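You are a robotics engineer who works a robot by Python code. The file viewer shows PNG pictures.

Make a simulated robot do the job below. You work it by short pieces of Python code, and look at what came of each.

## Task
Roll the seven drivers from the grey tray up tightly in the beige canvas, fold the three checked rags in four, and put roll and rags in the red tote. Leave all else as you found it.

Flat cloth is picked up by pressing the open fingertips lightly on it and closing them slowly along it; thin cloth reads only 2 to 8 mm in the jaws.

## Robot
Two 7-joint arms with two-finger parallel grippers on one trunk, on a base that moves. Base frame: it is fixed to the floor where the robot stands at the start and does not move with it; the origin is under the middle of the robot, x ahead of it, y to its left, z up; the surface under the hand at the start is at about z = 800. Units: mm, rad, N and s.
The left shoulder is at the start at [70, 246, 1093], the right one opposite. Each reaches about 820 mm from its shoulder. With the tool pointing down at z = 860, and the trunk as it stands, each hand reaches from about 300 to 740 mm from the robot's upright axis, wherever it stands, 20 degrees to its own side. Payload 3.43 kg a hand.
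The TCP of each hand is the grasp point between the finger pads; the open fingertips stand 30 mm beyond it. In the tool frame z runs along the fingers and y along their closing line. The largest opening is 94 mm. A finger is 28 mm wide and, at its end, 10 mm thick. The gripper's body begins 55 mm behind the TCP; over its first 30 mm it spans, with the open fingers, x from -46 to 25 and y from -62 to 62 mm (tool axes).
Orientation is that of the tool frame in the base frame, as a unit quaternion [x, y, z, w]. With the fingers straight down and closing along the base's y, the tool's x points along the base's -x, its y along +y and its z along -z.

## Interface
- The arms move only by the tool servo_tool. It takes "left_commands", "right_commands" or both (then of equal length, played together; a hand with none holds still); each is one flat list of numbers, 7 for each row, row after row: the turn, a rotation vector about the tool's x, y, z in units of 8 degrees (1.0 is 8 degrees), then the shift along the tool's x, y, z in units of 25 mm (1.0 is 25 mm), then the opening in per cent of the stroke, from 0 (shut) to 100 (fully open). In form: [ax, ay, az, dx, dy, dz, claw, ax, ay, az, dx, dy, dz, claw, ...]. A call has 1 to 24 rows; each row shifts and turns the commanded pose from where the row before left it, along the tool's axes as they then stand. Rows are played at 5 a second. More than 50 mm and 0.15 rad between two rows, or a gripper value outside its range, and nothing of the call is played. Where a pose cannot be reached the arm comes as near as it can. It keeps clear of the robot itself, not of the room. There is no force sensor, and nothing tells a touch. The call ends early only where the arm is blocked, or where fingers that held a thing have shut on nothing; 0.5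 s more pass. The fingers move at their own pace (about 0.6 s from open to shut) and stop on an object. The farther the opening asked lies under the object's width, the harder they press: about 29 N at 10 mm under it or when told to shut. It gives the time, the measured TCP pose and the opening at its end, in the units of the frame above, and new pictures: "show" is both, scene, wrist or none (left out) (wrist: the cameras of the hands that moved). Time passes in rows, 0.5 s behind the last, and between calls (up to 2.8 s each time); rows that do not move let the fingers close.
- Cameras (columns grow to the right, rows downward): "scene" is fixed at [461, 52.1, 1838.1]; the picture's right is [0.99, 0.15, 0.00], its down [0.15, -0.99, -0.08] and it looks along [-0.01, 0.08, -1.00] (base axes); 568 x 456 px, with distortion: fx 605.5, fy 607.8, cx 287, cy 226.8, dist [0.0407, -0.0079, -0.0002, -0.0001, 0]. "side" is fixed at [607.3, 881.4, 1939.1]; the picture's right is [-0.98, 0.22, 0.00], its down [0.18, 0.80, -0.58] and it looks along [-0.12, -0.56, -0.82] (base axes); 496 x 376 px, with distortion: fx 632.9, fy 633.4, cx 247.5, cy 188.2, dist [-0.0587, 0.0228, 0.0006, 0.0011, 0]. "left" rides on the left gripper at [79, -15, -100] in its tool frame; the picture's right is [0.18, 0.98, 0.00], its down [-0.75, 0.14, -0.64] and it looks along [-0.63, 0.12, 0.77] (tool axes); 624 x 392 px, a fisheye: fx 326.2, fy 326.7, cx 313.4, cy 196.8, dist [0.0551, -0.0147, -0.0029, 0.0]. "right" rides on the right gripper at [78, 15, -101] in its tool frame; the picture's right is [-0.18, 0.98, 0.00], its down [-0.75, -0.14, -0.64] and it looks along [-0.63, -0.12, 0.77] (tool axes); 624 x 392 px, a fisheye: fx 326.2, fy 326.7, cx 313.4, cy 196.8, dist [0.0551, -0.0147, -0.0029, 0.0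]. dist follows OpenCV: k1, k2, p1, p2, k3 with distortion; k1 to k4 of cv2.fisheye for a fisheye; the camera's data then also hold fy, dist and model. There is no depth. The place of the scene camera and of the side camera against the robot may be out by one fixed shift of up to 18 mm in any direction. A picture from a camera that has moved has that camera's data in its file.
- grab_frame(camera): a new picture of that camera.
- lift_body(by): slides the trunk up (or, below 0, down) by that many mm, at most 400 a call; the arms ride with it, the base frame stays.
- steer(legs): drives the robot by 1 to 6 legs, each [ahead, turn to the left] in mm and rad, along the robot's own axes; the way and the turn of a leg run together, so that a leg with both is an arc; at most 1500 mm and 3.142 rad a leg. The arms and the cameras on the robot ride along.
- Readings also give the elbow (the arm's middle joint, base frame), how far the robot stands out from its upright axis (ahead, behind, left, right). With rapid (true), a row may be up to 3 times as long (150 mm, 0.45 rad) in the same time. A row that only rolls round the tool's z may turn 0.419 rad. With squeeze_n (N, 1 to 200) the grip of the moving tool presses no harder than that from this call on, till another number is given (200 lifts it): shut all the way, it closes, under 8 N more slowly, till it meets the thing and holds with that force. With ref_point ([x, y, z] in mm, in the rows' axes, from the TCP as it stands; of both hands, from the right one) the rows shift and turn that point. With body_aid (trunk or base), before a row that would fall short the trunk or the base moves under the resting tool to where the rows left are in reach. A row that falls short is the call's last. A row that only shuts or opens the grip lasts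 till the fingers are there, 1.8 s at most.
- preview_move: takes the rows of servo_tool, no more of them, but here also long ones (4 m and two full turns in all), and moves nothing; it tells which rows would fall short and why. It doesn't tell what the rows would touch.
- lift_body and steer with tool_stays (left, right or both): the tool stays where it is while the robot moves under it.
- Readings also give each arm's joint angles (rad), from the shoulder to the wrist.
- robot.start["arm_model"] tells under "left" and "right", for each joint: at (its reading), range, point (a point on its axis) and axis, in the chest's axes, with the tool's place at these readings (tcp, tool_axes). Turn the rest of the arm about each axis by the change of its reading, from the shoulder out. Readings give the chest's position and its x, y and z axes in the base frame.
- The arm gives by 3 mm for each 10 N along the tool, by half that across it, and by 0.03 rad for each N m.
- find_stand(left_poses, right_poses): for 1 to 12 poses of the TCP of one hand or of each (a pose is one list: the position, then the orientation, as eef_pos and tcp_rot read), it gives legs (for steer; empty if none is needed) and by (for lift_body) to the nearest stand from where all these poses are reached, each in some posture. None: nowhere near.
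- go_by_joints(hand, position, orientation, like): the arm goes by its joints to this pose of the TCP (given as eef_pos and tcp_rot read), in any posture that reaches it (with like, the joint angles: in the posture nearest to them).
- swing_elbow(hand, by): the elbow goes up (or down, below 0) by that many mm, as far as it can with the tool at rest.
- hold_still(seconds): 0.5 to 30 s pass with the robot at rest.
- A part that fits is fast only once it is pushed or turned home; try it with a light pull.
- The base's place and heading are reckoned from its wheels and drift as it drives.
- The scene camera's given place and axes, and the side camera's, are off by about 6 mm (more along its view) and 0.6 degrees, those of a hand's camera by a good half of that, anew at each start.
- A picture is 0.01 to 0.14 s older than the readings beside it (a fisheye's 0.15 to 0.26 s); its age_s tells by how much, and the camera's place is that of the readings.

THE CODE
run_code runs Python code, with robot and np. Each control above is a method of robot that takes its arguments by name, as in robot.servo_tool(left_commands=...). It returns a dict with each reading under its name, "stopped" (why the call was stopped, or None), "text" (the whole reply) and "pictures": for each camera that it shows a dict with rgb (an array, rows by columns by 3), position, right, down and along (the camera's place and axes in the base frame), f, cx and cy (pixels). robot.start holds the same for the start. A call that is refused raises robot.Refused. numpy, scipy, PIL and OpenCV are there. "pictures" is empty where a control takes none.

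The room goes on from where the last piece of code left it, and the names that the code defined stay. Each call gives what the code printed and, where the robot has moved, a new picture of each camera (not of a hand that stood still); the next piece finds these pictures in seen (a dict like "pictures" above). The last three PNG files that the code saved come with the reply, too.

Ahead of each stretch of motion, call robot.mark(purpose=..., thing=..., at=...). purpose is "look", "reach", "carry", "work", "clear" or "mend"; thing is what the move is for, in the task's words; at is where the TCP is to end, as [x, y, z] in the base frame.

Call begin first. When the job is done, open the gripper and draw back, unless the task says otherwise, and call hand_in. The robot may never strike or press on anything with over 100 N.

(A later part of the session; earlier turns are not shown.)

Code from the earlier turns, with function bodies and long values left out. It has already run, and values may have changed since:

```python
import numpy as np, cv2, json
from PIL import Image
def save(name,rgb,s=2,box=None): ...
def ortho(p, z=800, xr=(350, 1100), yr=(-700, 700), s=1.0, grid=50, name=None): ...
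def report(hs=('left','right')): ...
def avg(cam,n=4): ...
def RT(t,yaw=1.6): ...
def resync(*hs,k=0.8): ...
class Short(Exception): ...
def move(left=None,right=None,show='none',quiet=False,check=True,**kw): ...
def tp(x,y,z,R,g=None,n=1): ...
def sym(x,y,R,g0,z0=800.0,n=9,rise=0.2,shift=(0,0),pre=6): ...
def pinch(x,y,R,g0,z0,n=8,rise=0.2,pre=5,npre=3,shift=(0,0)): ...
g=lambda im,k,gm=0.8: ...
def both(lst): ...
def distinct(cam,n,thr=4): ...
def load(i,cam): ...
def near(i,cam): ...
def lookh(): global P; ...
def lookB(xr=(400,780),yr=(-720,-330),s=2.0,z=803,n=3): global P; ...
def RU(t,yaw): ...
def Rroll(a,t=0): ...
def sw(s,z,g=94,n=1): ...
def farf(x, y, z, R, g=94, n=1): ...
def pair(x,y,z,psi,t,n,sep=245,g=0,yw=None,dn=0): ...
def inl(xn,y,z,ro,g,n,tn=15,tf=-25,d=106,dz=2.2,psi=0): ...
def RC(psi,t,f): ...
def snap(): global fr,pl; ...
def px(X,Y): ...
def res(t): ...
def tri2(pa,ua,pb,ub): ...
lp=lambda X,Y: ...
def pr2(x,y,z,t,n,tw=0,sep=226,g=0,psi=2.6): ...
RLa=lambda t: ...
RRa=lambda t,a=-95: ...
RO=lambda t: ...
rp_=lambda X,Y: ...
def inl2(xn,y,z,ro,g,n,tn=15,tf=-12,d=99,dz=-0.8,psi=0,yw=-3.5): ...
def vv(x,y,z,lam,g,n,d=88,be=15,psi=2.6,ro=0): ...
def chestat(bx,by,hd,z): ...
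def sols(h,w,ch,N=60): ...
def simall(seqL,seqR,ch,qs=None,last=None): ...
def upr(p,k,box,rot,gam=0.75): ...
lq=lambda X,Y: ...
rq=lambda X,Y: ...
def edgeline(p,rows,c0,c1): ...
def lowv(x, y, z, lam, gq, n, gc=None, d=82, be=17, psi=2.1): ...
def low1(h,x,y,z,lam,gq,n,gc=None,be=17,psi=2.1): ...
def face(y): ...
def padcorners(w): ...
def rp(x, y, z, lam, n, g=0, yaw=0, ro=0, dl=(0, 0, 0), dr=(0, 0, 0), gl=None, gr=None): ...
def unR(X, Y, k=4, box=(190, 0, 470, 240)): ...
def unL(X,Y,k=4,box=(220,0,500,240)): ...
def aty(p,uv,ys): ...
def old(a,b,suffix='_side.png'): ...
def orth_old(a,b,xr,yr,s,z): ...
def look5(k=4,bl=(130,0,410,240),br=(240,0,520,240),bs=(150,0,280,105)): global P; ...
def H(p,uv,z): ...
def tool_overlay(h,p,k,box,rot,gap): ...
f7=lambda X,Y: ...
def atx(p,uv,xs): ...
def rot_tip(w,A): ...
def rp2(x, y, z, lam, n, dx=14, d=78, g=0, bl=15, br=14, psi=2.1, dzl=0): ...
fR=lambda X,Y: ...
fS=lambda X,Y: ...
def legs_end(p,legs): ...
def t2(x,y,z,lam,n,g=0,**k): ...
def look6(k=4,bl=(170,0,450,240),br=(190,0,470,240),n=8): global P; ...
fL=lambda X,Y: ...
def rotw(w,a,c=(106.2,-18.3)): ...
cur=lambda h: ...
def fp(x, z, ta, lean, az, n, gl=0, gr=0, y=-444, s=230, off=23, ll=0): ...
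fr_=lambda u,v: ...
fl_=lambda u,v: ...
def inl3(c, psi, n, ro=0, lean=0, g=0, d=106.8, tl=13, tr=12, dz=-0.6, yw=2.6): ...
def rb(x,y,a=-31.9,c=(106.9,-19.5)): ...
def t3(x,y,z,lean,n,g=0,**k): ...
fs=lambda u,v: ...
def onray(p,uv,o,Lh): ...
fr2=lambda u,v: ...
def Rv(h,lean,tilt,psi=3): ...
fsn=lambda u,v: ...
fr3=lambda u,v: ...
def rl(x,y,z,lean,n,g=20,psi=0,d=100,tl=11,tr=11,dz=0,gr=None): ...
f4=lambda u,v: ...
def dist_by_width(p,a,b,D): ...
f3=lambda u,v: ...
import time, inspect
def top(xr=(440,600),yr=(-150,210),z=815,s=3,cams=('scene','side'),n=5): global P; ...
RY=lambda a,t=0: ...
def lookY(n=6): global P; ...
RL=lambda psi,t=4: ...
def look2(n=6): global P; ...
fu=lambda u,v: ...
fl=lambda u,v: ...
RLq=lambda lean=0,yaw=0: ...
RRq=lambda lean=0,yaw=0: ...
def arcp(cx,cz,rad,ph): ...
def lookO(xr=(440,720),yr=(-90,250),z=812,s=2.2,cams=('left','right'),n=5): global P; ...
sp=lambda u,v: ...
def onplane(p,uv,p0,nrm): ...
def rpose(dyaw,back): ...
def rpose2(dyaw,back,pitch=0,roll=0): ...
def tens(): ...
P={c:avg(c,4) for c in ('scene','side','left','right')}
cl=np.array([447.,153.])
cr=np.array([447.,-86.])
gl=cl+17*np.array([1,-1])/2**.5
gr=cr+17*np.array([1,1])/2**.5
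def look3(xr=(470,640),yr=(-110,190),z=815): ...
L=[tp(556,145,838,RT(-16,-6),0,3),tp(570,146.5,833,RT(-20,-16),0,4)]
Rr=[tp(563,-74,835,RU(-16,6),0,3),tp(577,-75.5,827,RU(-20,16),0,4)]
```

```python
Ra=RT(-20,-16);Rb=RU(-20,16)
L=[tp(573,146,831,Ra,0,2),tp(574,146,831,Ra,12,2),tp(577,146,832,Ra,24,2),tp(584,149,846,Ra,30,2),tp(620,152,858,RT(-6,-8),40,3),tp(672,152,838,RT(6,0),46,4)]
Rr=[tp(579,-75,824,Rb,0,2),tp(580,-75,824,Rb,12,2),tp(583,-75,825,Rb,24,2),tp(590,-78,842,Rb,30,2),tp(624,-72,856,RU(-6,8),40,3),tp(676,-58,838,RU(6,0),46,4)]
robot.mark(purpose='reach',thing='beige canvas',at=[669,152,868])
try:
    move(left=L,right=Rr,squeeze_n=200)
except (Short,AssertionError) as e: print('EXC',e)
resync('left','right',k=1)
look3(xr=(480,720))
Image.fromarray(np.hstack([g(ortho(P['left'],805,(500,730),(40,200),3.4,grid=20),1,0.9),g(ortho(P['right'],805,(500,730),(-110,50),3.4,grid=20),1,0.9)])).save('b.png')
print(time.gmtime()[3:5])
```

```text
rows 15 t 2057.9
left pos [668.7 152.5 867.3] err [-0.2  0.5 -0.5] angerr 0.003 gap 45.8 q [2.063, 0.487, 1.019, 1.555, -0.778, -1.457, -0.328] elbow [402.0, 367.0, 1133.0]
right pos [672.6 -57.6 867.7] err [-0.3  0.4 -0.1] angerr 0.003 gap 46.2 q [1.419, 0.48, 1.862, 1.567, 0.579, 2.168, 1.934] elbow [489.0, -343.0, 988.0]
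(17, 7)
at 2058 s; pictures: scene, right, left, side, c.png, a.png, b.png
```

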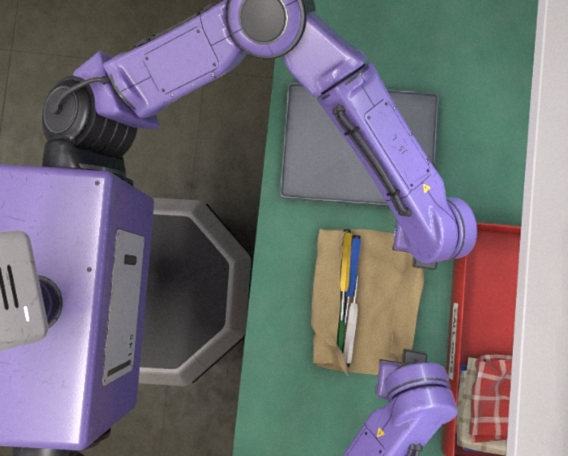

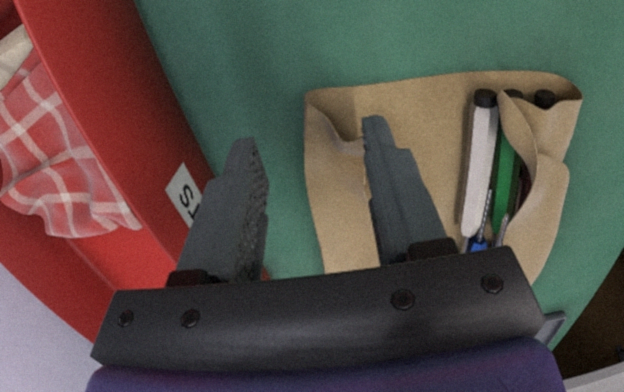

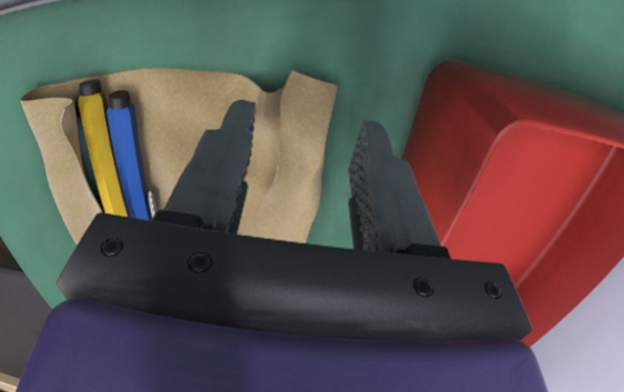

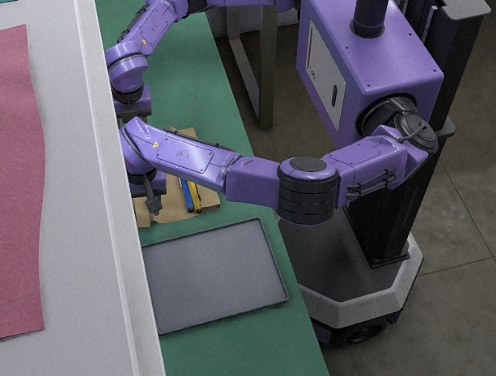

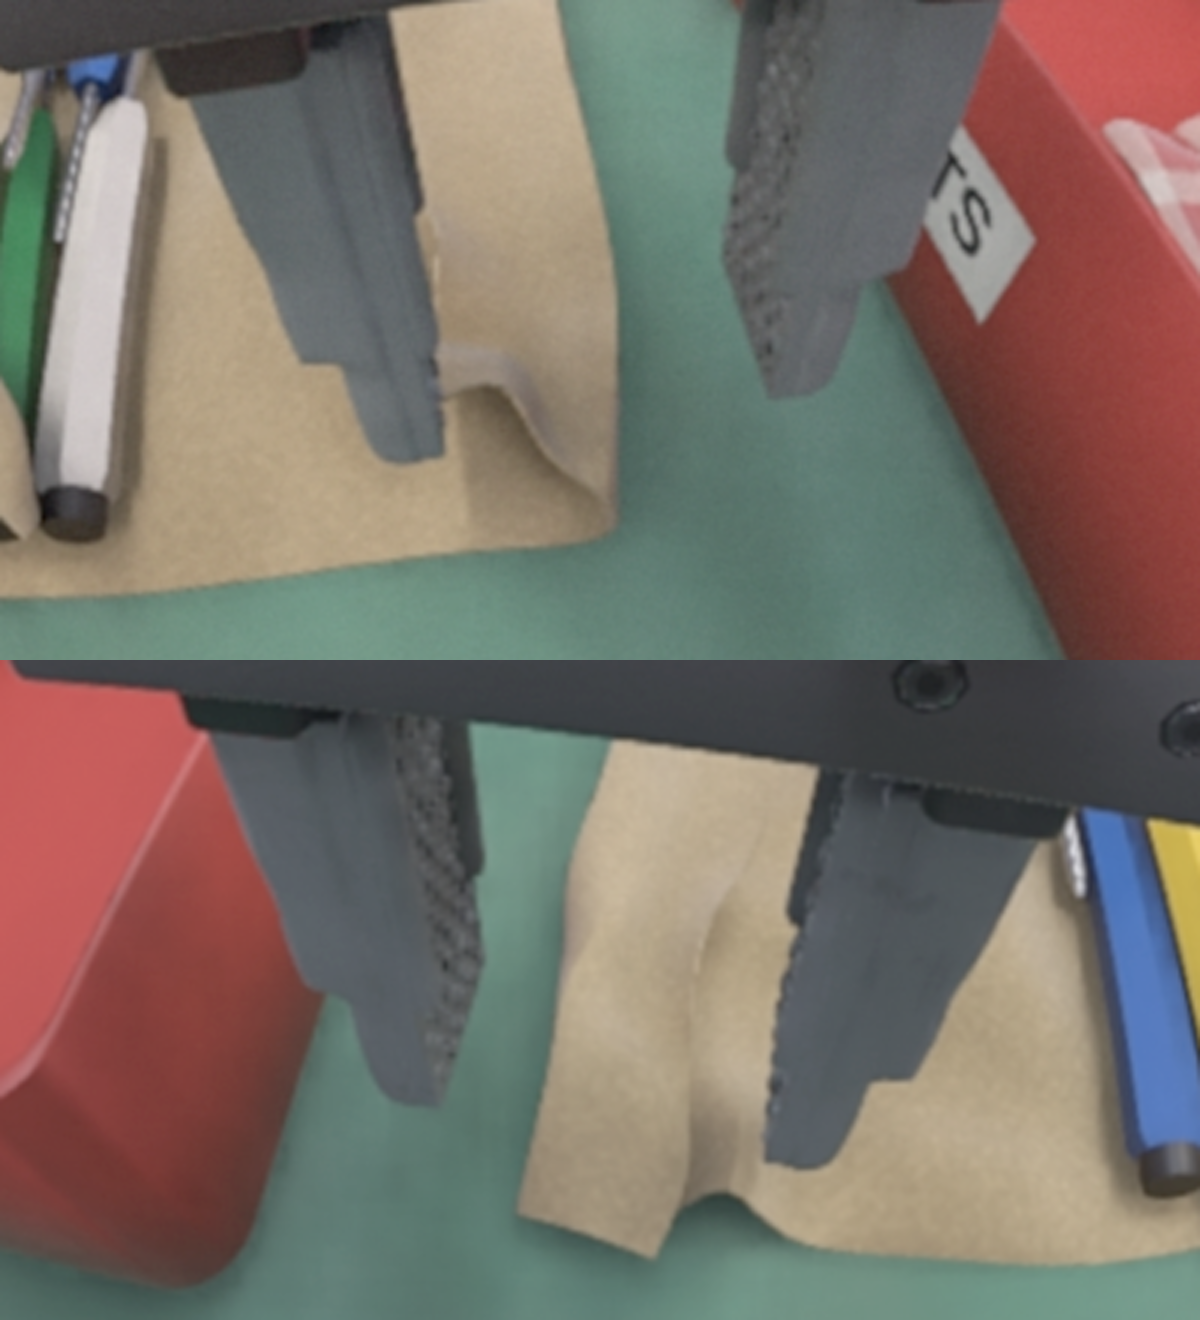

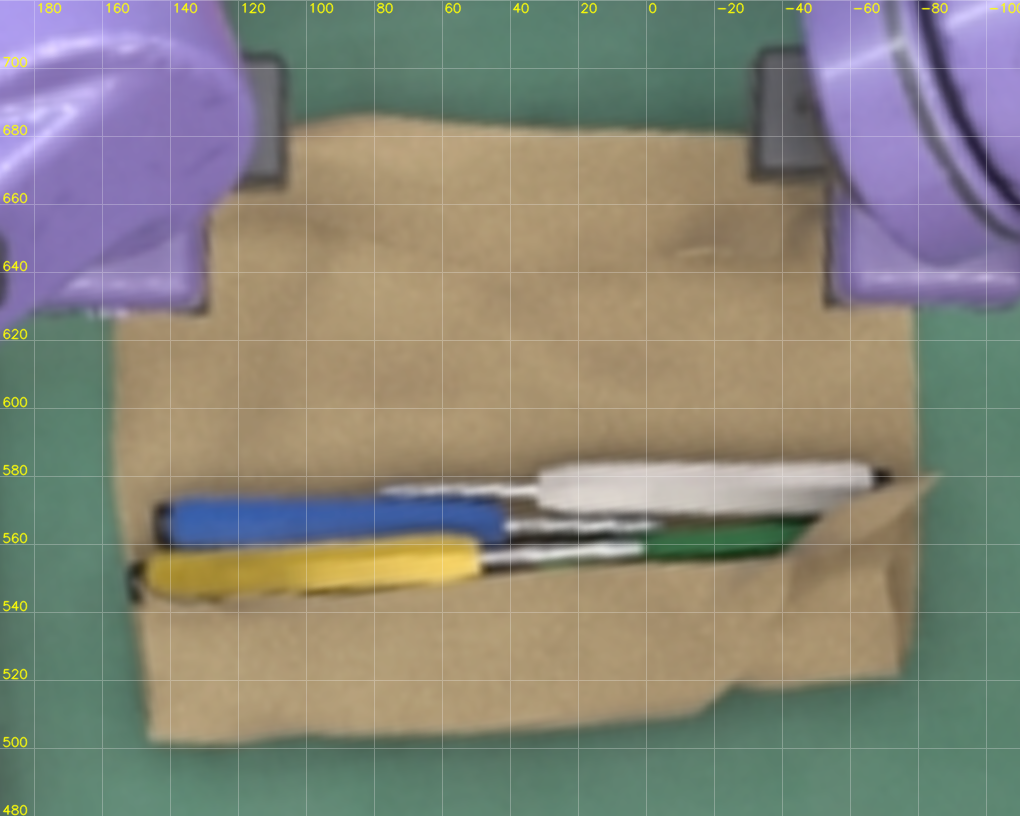

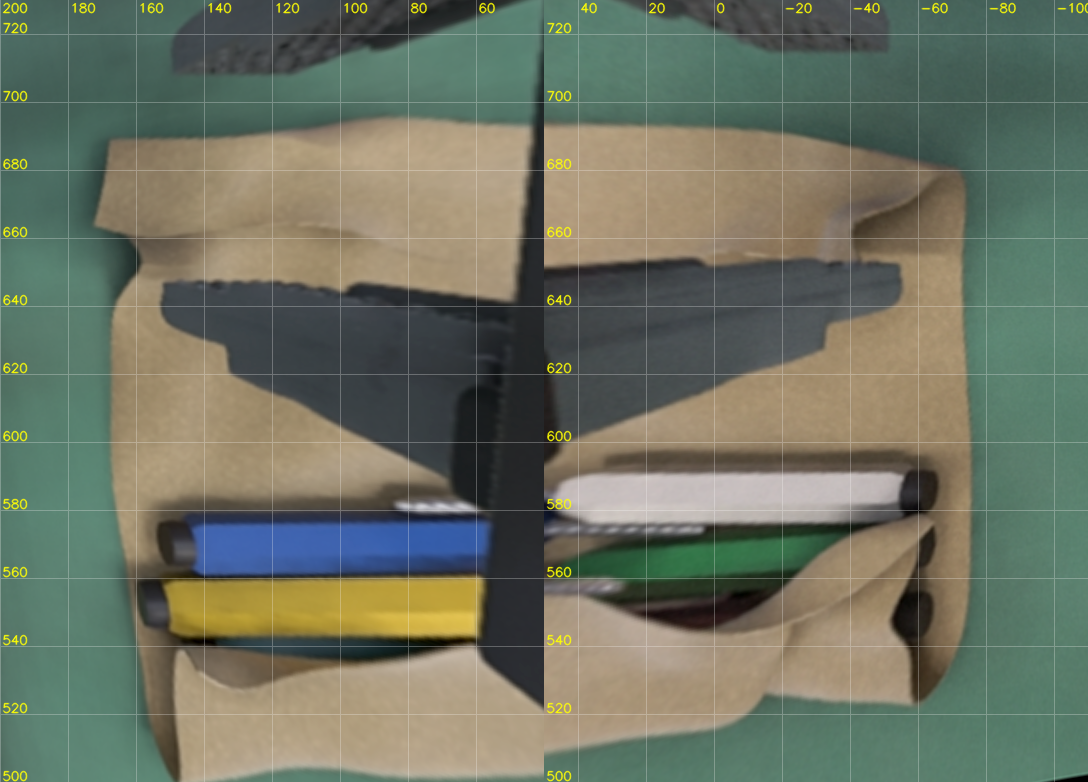

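```python
import time,inspect
report()
look3((440,760),(-130,230),805)
```

```text
left pos [668.7 152.5 867.3] err [0. 0. 0.] angerr 0.001 gap 45.8 q [2.063, 0.487, 1.019, 1.555, -0.778, -1.457, -0.328] elbow [402.0, 367.0, 1133.0]
right pos [672.6 -57.6 867.7] err [0. 0. 0.] angerr 0.001 gap 46.2 q [1.419, 0.48, 1.862, 1.567, 0.579, 2.168, 1.934] elbow [489.0, -343.0, 988.0]
at 2058 s; pictures: c.png, a.png
```

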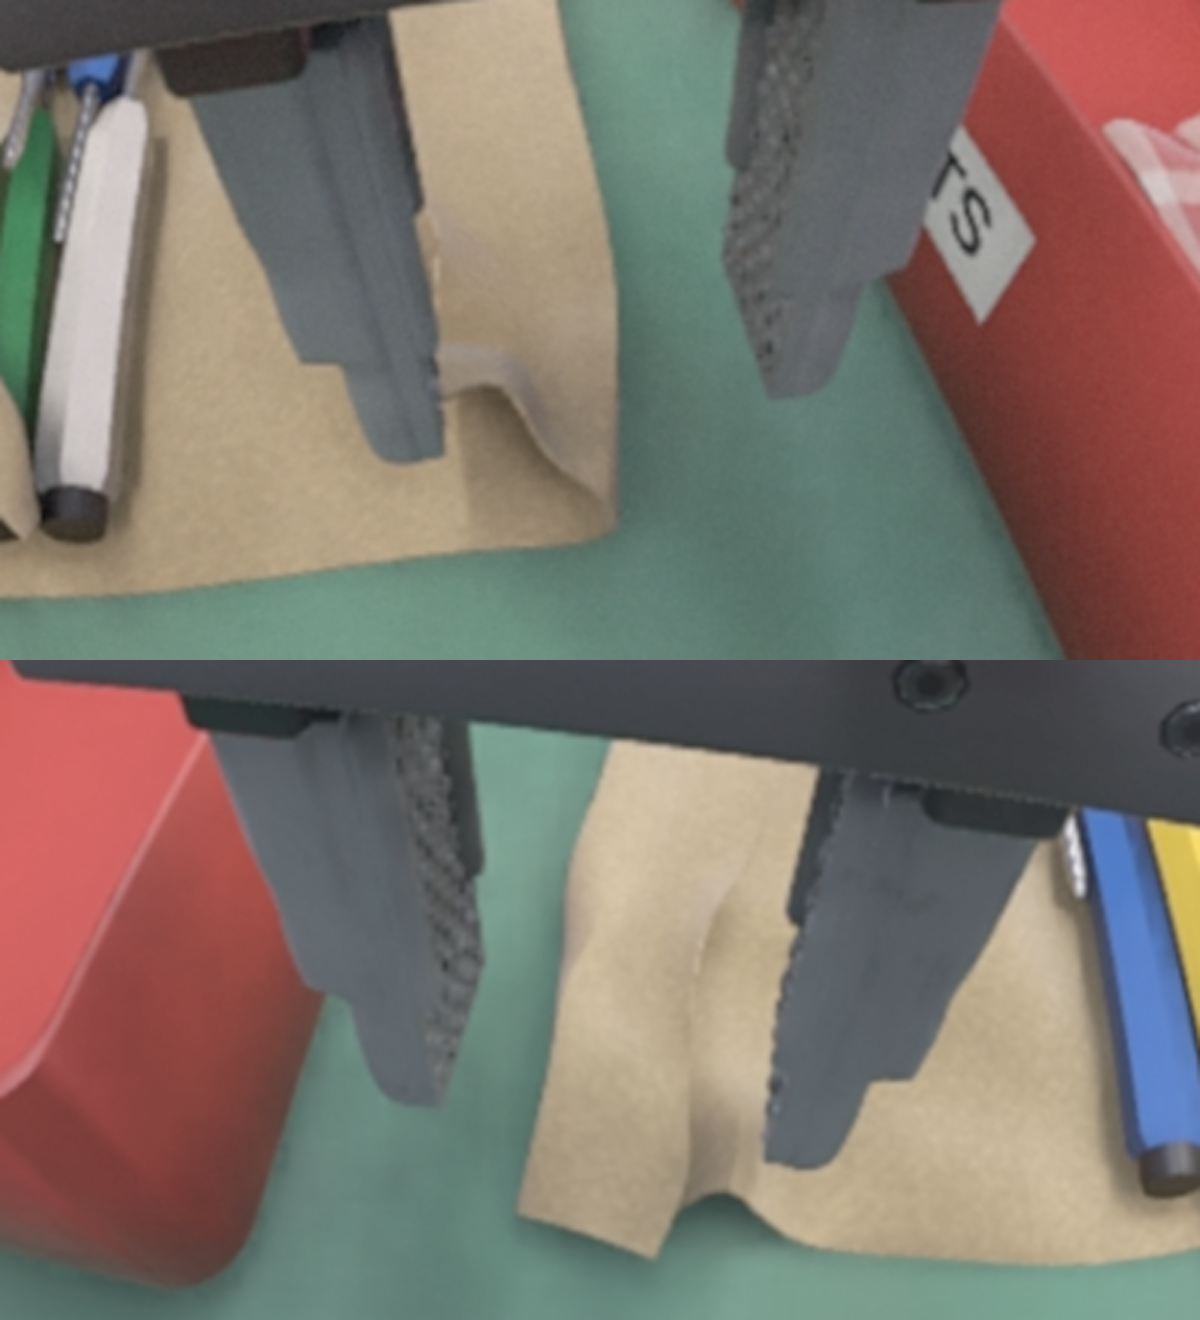

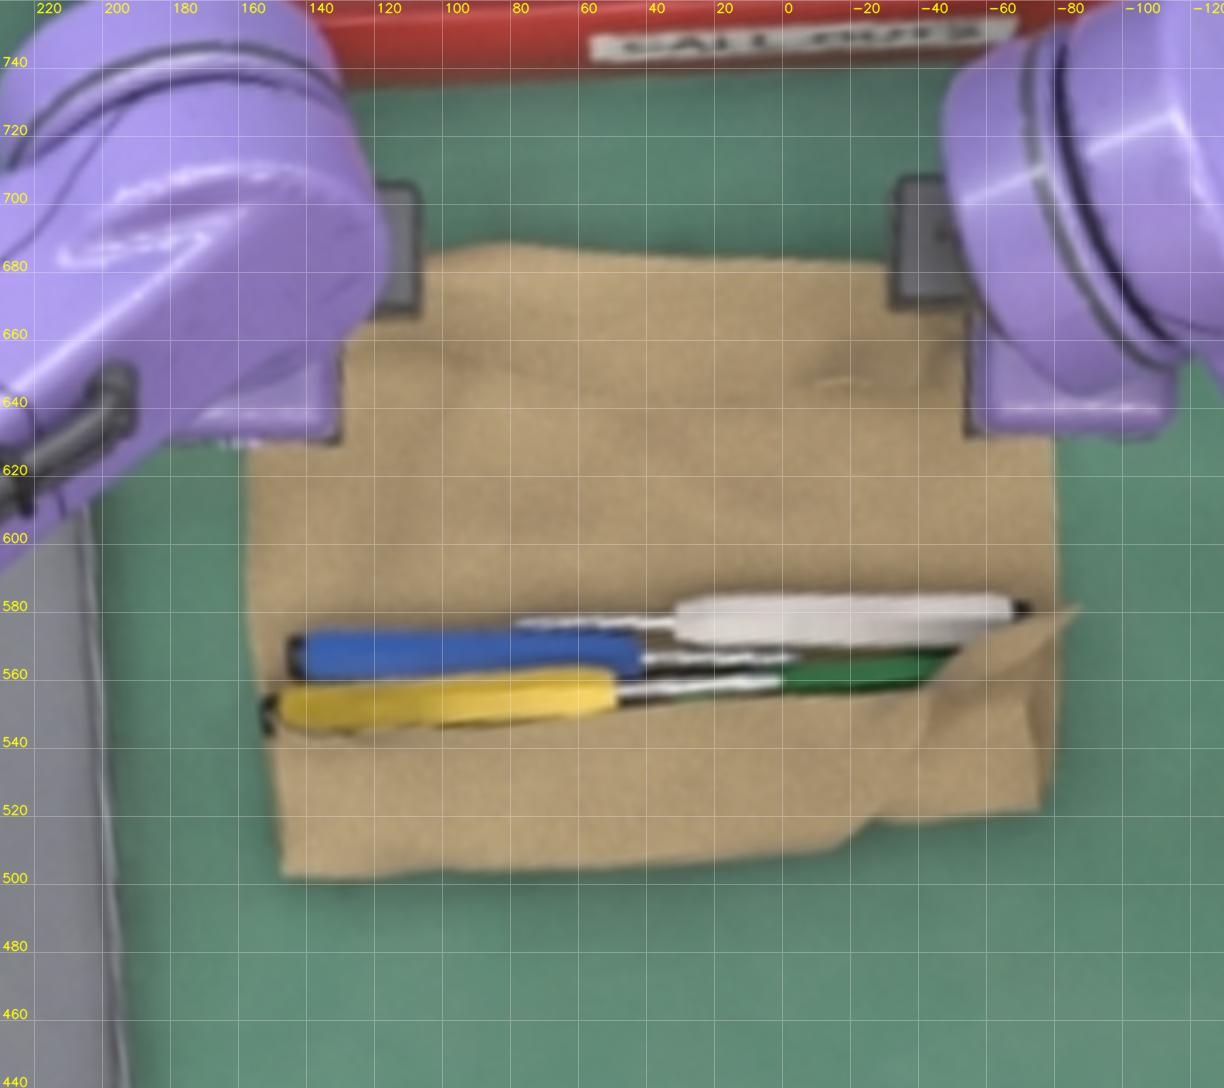

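```python
robot.mark(purpose='reach',thing='far edge of the beige canvas',at=[665,150,831])
RL_=RT(2.5,0);RR_=RU(2.5,0)
L=[tp(682,149,818,RL_,36,4)]+pinch(683,149,RL_,36,801.4,8,rise=0.15,shift=(-16,0))
R_=[tp(676,-48,818,RR_,36,4)]+pinch(676,-48,RR_,36,801.4,8,rise=0.15,shift=(-16,0))
try:
    move(L,R_,squeeze_n=200)
    move([tp(664,149,812,RL_,0,4)],[tp(657,-48,812,RR_,0,4)])
except Short as e: print(e)
look3((440,760),(-130,230),805)
```

```text
rows 19 t 2062.1
left pos [666.2 148.8 832.6] err [ 0.5 -0.2  0.2] angerr 0.006 gap 2.1 q [1.986, 0.457, 1.012, 1.511, -0.768, -1.45, -0.347] elbow [414.0, 360.0, 1115.0]
right pos [658.7 -48.1 832. ] err [ 0.  -0.1 -0.4] angerr 0.004 gap 2.6 q [1.351, 0.461, 1.85, 1.567, 0.586, 2.142, 1.97] elbow [488.0, -338.0, 969.0]
rows 4 t 2063.3
left pos [663.8 148.2 841.5] err [ 1.1 -0.8 -0.5] angerr 0.006 gap 2.1 q [2.007, 0.459, 1.012, 1.52, -0.749, -1.468, -0.34] elbow [412.0, 360.0, 1121.0]
right pos [656.4 -48.4 841.1] err [ 0.7 -0.4 -0.9] angerr 0.002 gap 2.6 q [1.368, 0.464, 1.852, 1.578, 0.593, 2.161, 1.969] elbow [488.0, -339.0, 974.0]
at 2063 s; pictures: scene, right, left, side, c.png, a.png
```

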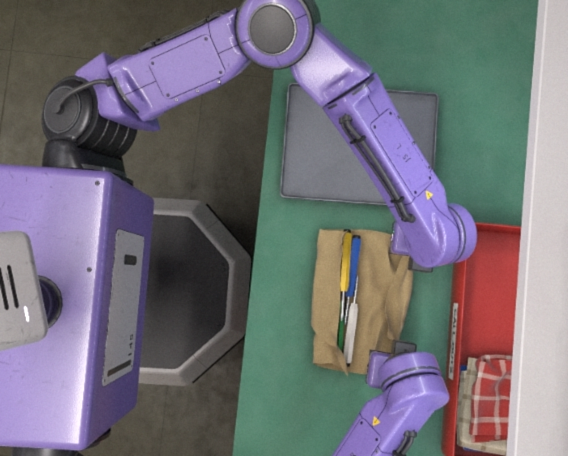

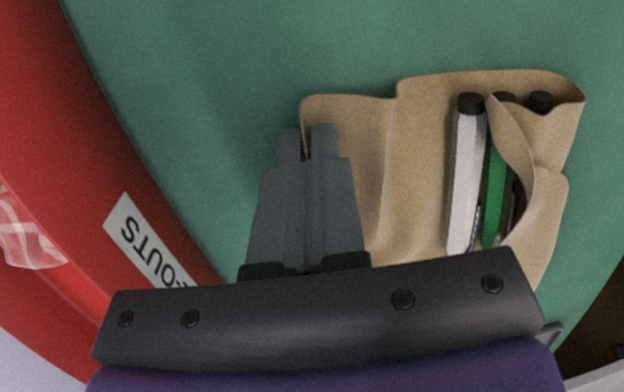

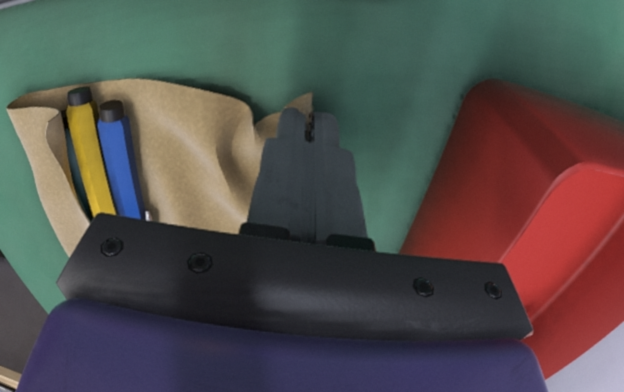

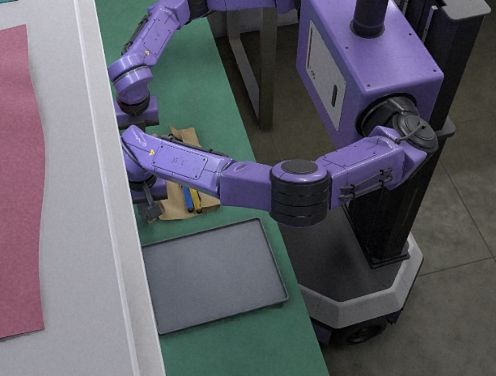

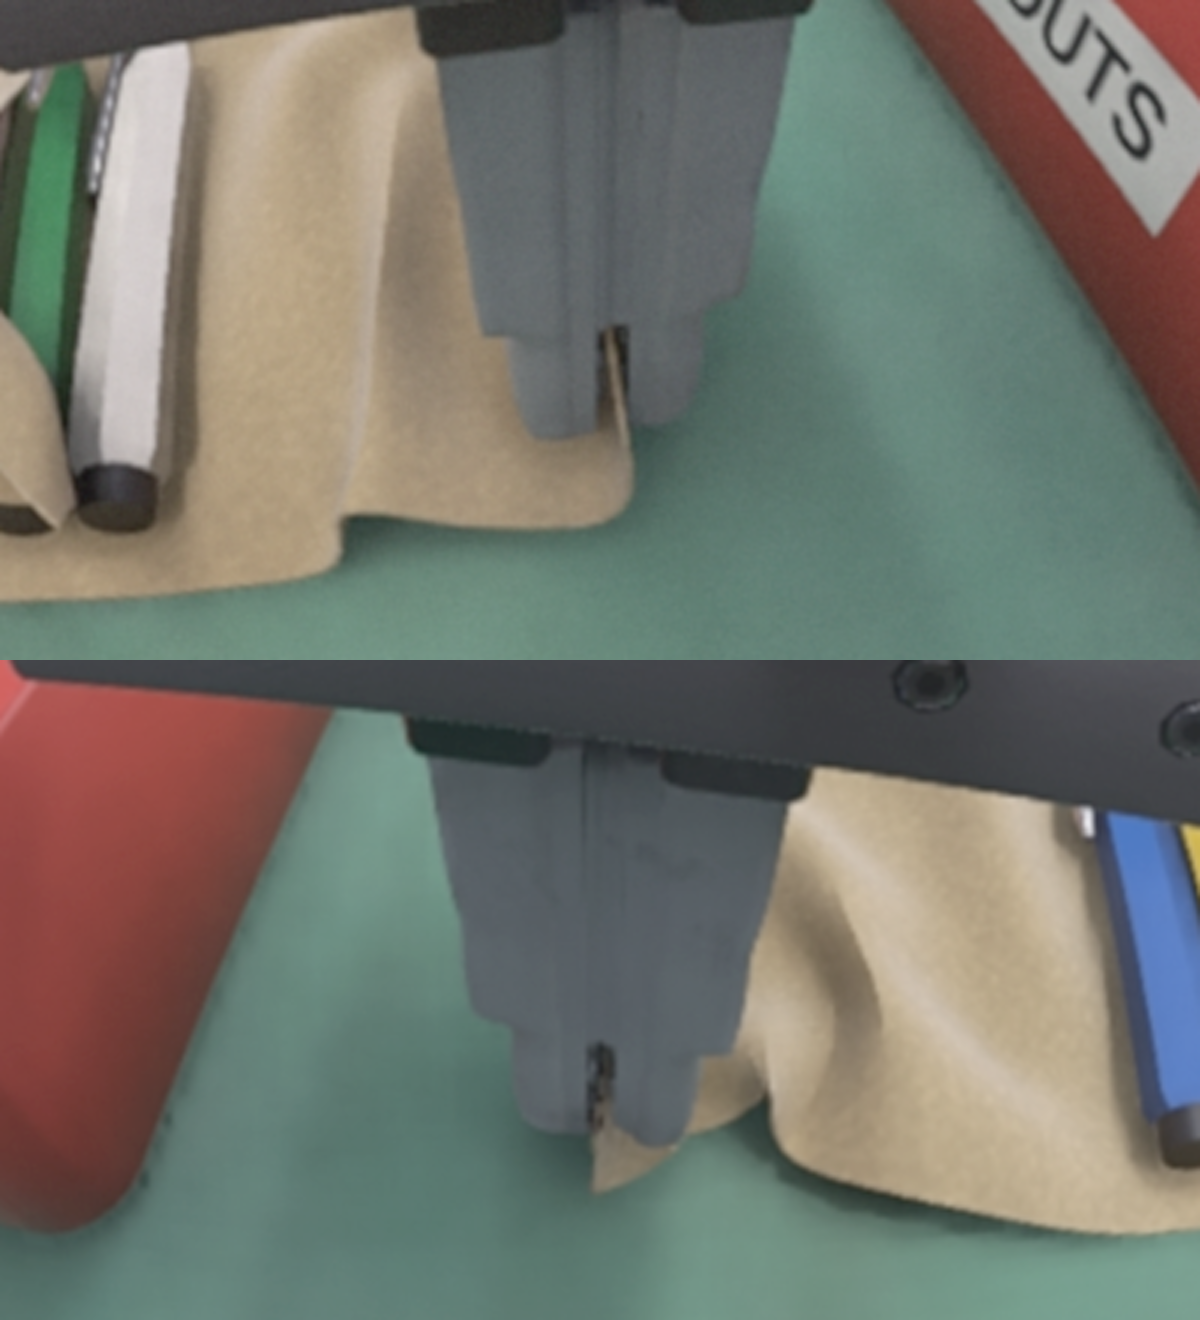

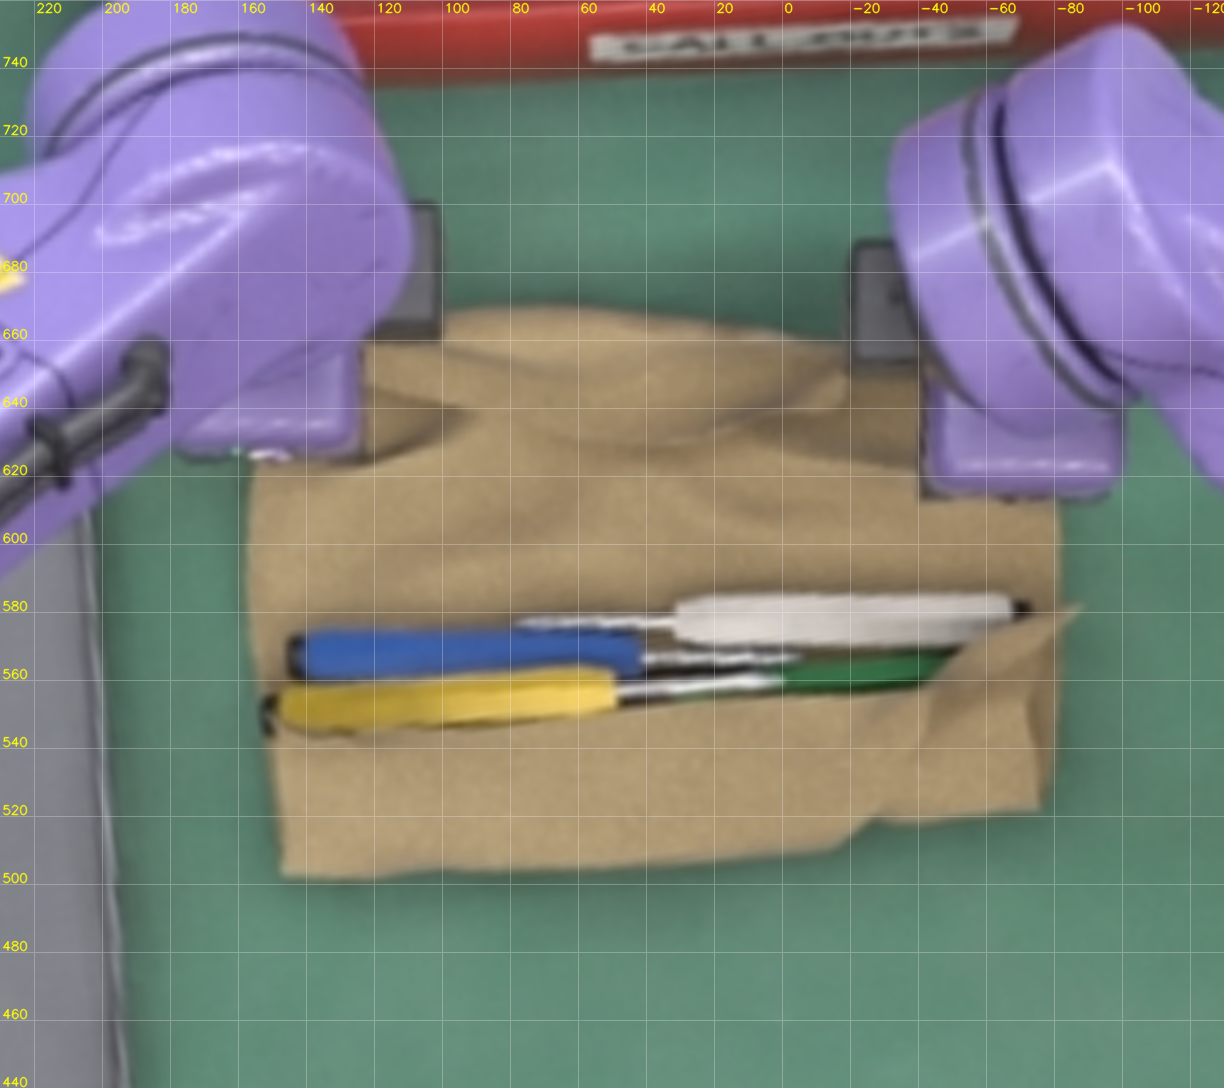

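```python
robot.mark(purpose='work',thing='beige canvas, rolled over the drivers',at=[570,150,945])
L=[];R_=[]
for ph,rl_,rr_ in [(20,92,70),(38,99,74),(56,104,77),(74,107,79),(92,108,80)]:
    x,z=arcp(577,808,rl_,ph);L.append(tp(x,150,z,RL_,0,3))
    x,z=arcp(590,808,rr_,ph);R_.append(tp(x,-49,z,RR_,0,3))
try: move(L,R_)
except Short as e: print(e)
P={c:avg(c,5) for c in ('scene','side','left','right')}
a=cv2.resize(np.ascontiguousarray(g(P['right']['rgb'],1,0.7)[0:260,110:510][::-1,::-1]),None,fx=2.5,fy=2.5,interpolation=cv2.INTER_CUBIC)
b=cv2.resize(np.ascontiguousarray(g(P['left']['rgb'],1,0.7)[0:260,110:510][::-1,::-1]),None,fx=2.5,fy=2.5,interpolation=cv2.INTER_CUBIC)
Image.fromarray(np.vstack([a,b])).save('c.png')
```

```text
rows 15 t 2066.9
left pos [573.  149.5 945.2] err [ 1.1 -0.5 -0.7] angerr 0.007 gap 2.1 q [2.334, 0.635, 1.031, 1.869, -0.55, -1.628, -0.15] elbow [346.0, 400.0, 1180.0]
right pos [586.  -48.1 917.7] err [ 0.1  0.9 -0.2] angerr 0.003 gap 2.6 q [1.496, 0.532, 1.897, 1.829, 0.658, 2.354, 2.056] elbow [486.0, -357.0, 1010.0]
at 2067 s; pictures: scene, right, left, side, c.png
```

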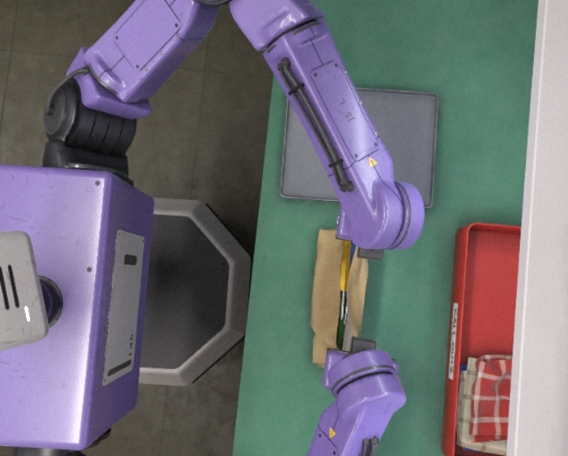

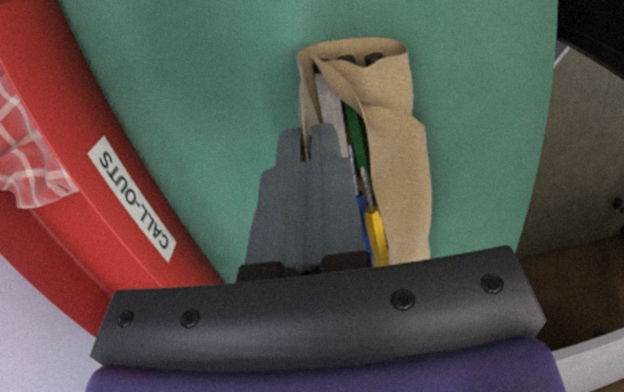

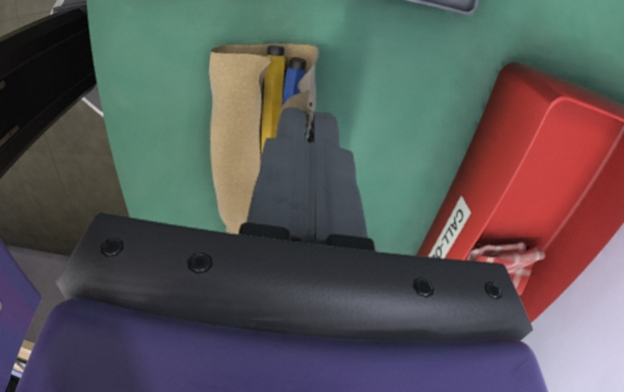

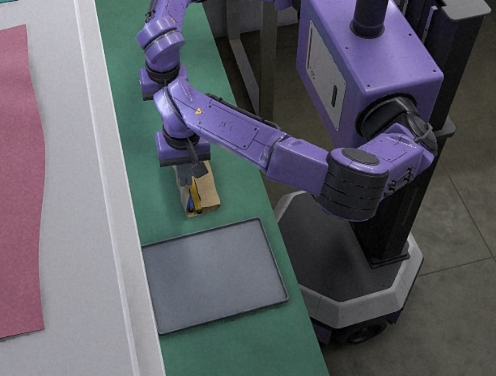

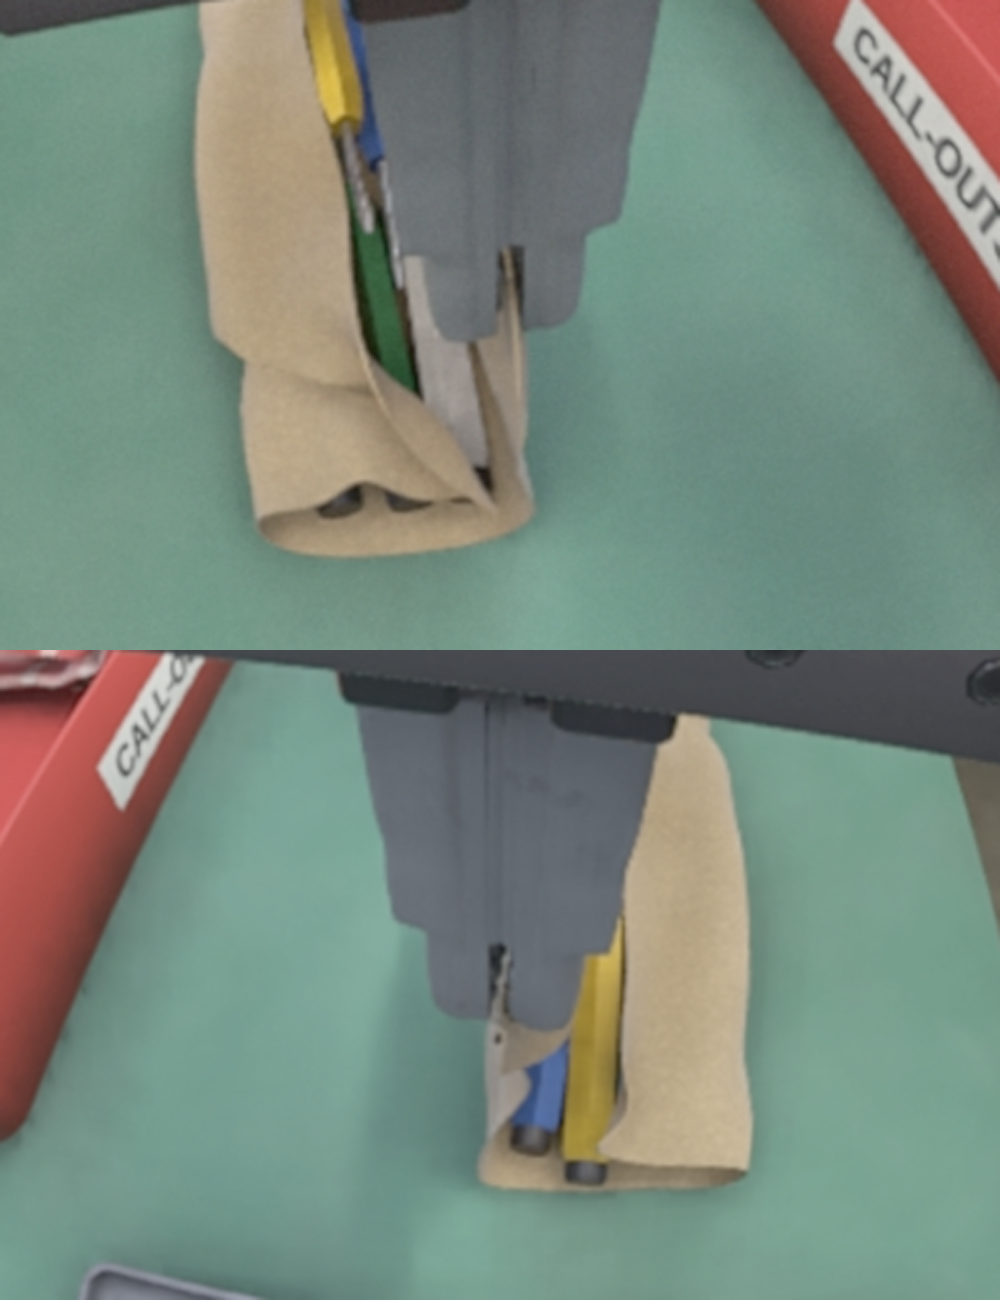

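```python
def look4():
    global P
    P={c:avg(c,5) for c in ('scene','side','left','right')}
    a=cv2.resize(np.ascontiguousarray(g(P['right']['rgb'],1,0.7)[0:260,80:480][::-1,::-1]),None,fx=2.7,fy=2.7,interpolation=cv2.INTER_CUBIC)
    b=cv2.resize(np.ascontiguousarray(g(P['left']['rgb'],1,0.7)[0:260,140:540][::-1,::-1]),None,fx=2.7,fy=2.7,interpolation=cv2.INTER_CUBIC)
    Image.fromarray(np.vstack([a,b])).save('c.png')
    Image.fromarray(g(ortho(P['scene'],812,(440,660),(-130,230),3,grid=20),1,0.9)).save('a.png')
L=[];R_=[]
for ph,rl_,rr_ in [(108,109,81),(122,112,84),(135,116,88)]:
    x,z=arcp(575,812,rl_,ph);L.append(tp(x,150.5,z,RL_,0,4))
    x,z=arcp(588,812,rr_,ph);R_.append(tp(x,-50,z,RR_,0,4))
try: move(L,R_)
except Short as e: print(e)
look4()
```

```text
rows 12 t 2069.9
left pos [492.7 149.4 923.9] err [ 1.  -1.1 -0.1] angerr 0.008 gap 2.1 q [2.416, 0.78, 1.016, 2.199, -0.62, -1.564, 0.003] elbow [313.0, 432.0, 1177.0]
right pos [525.1 -48.3 904. ] err [ 0.6  1.7 -0.2] angerr 0.008 gap 2.6 q [1.426, 0.571, 1.929, 2.054, 0.649, 2.379, 2.211] elbow [481.0, -368.0, 993.0]
at 2070 s; pictures: scene, right, left, side, c.png, a.png
```

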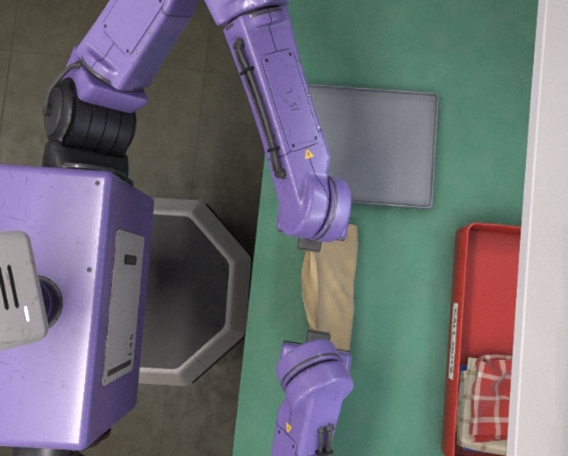

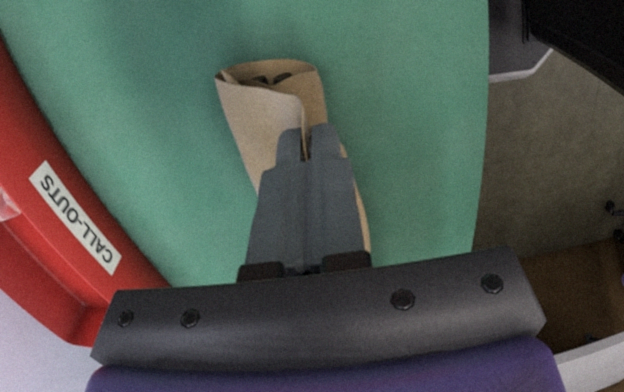

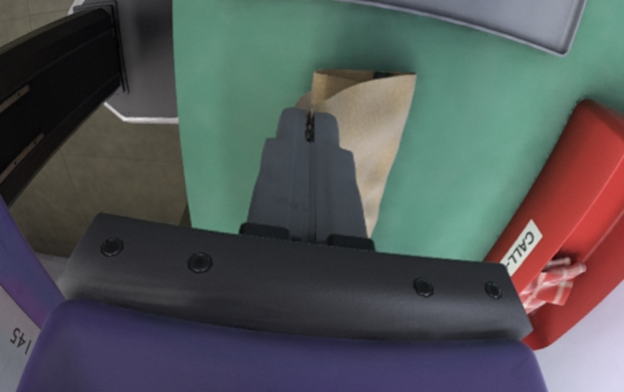

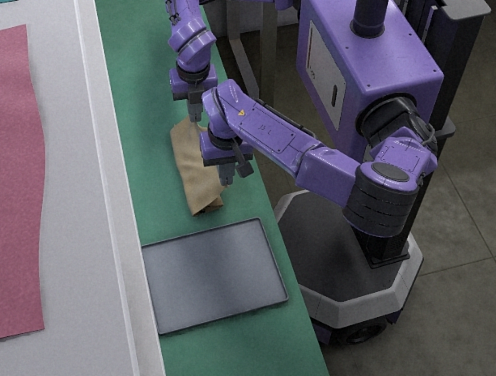

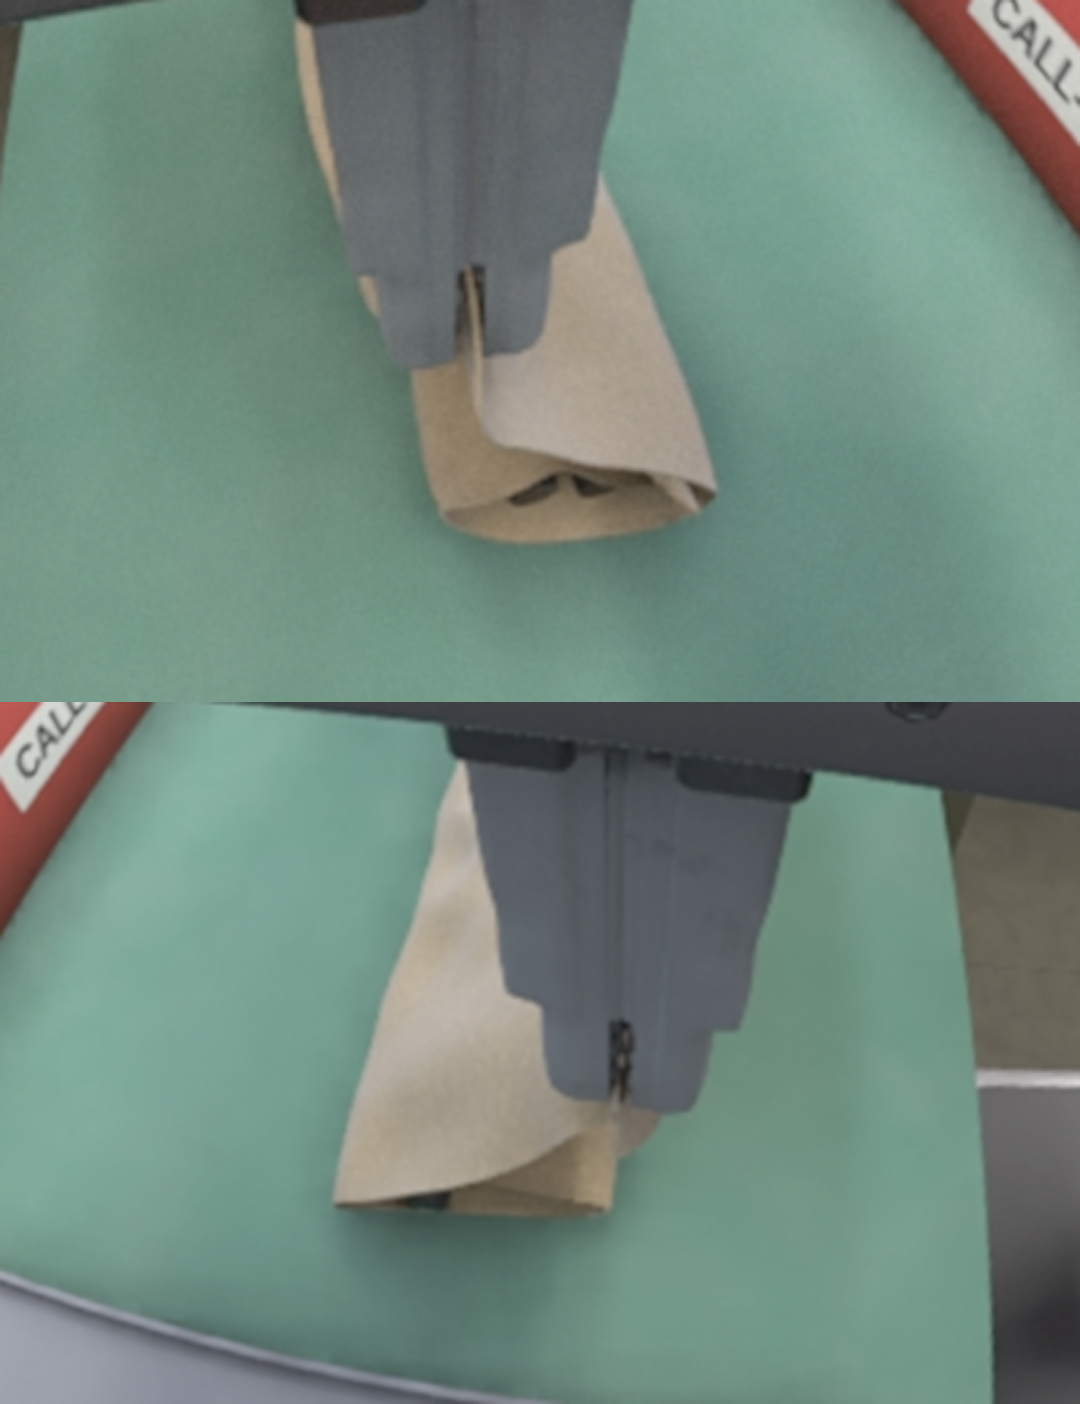

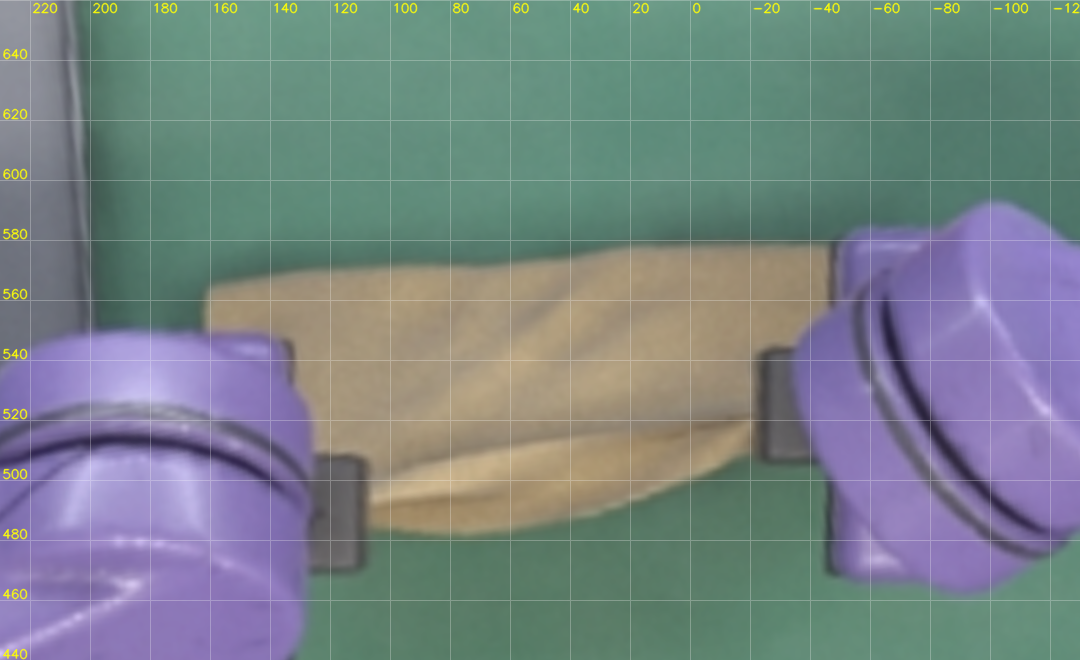

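```python
L=[];R_=[]
for ph,rl_,rr_ in [(143,122,93),(152,128,98)]:
    x,z=arcp(575,814,rl_,ph);L.append(tp(x,150.5,z,RL_,0,5))
    x,z=arcp(588,814,rr_,ph);R_.append(tp(x,-52,z,RR_,0,5))
try: move(L,R_)
except Short as e: print(e)
look4()
```

```text
rows 10 t 2072.8
left pos [462.  148.9 904.7] err [ 1.3 -1.6  0.6] angerr 0.011 gap 2.1 q [2.435, 0.822, 0.988, 2.325, -0.682, -1.504, 0.058] elbow [304.0, 441.0, 1174.0]
right pos [500.7 -49.3 889.9] err [ 0.5  2.7 -0.1] angerr 0.011 gap 2.6 q [1.375, 0.583, 1.932, 2.143, 0.632, 2.374, 2.279] elbow [477.0, -372.0, 981.0]
at 2073 s; pictures: scene, right, left, side, c.png, a.png
```

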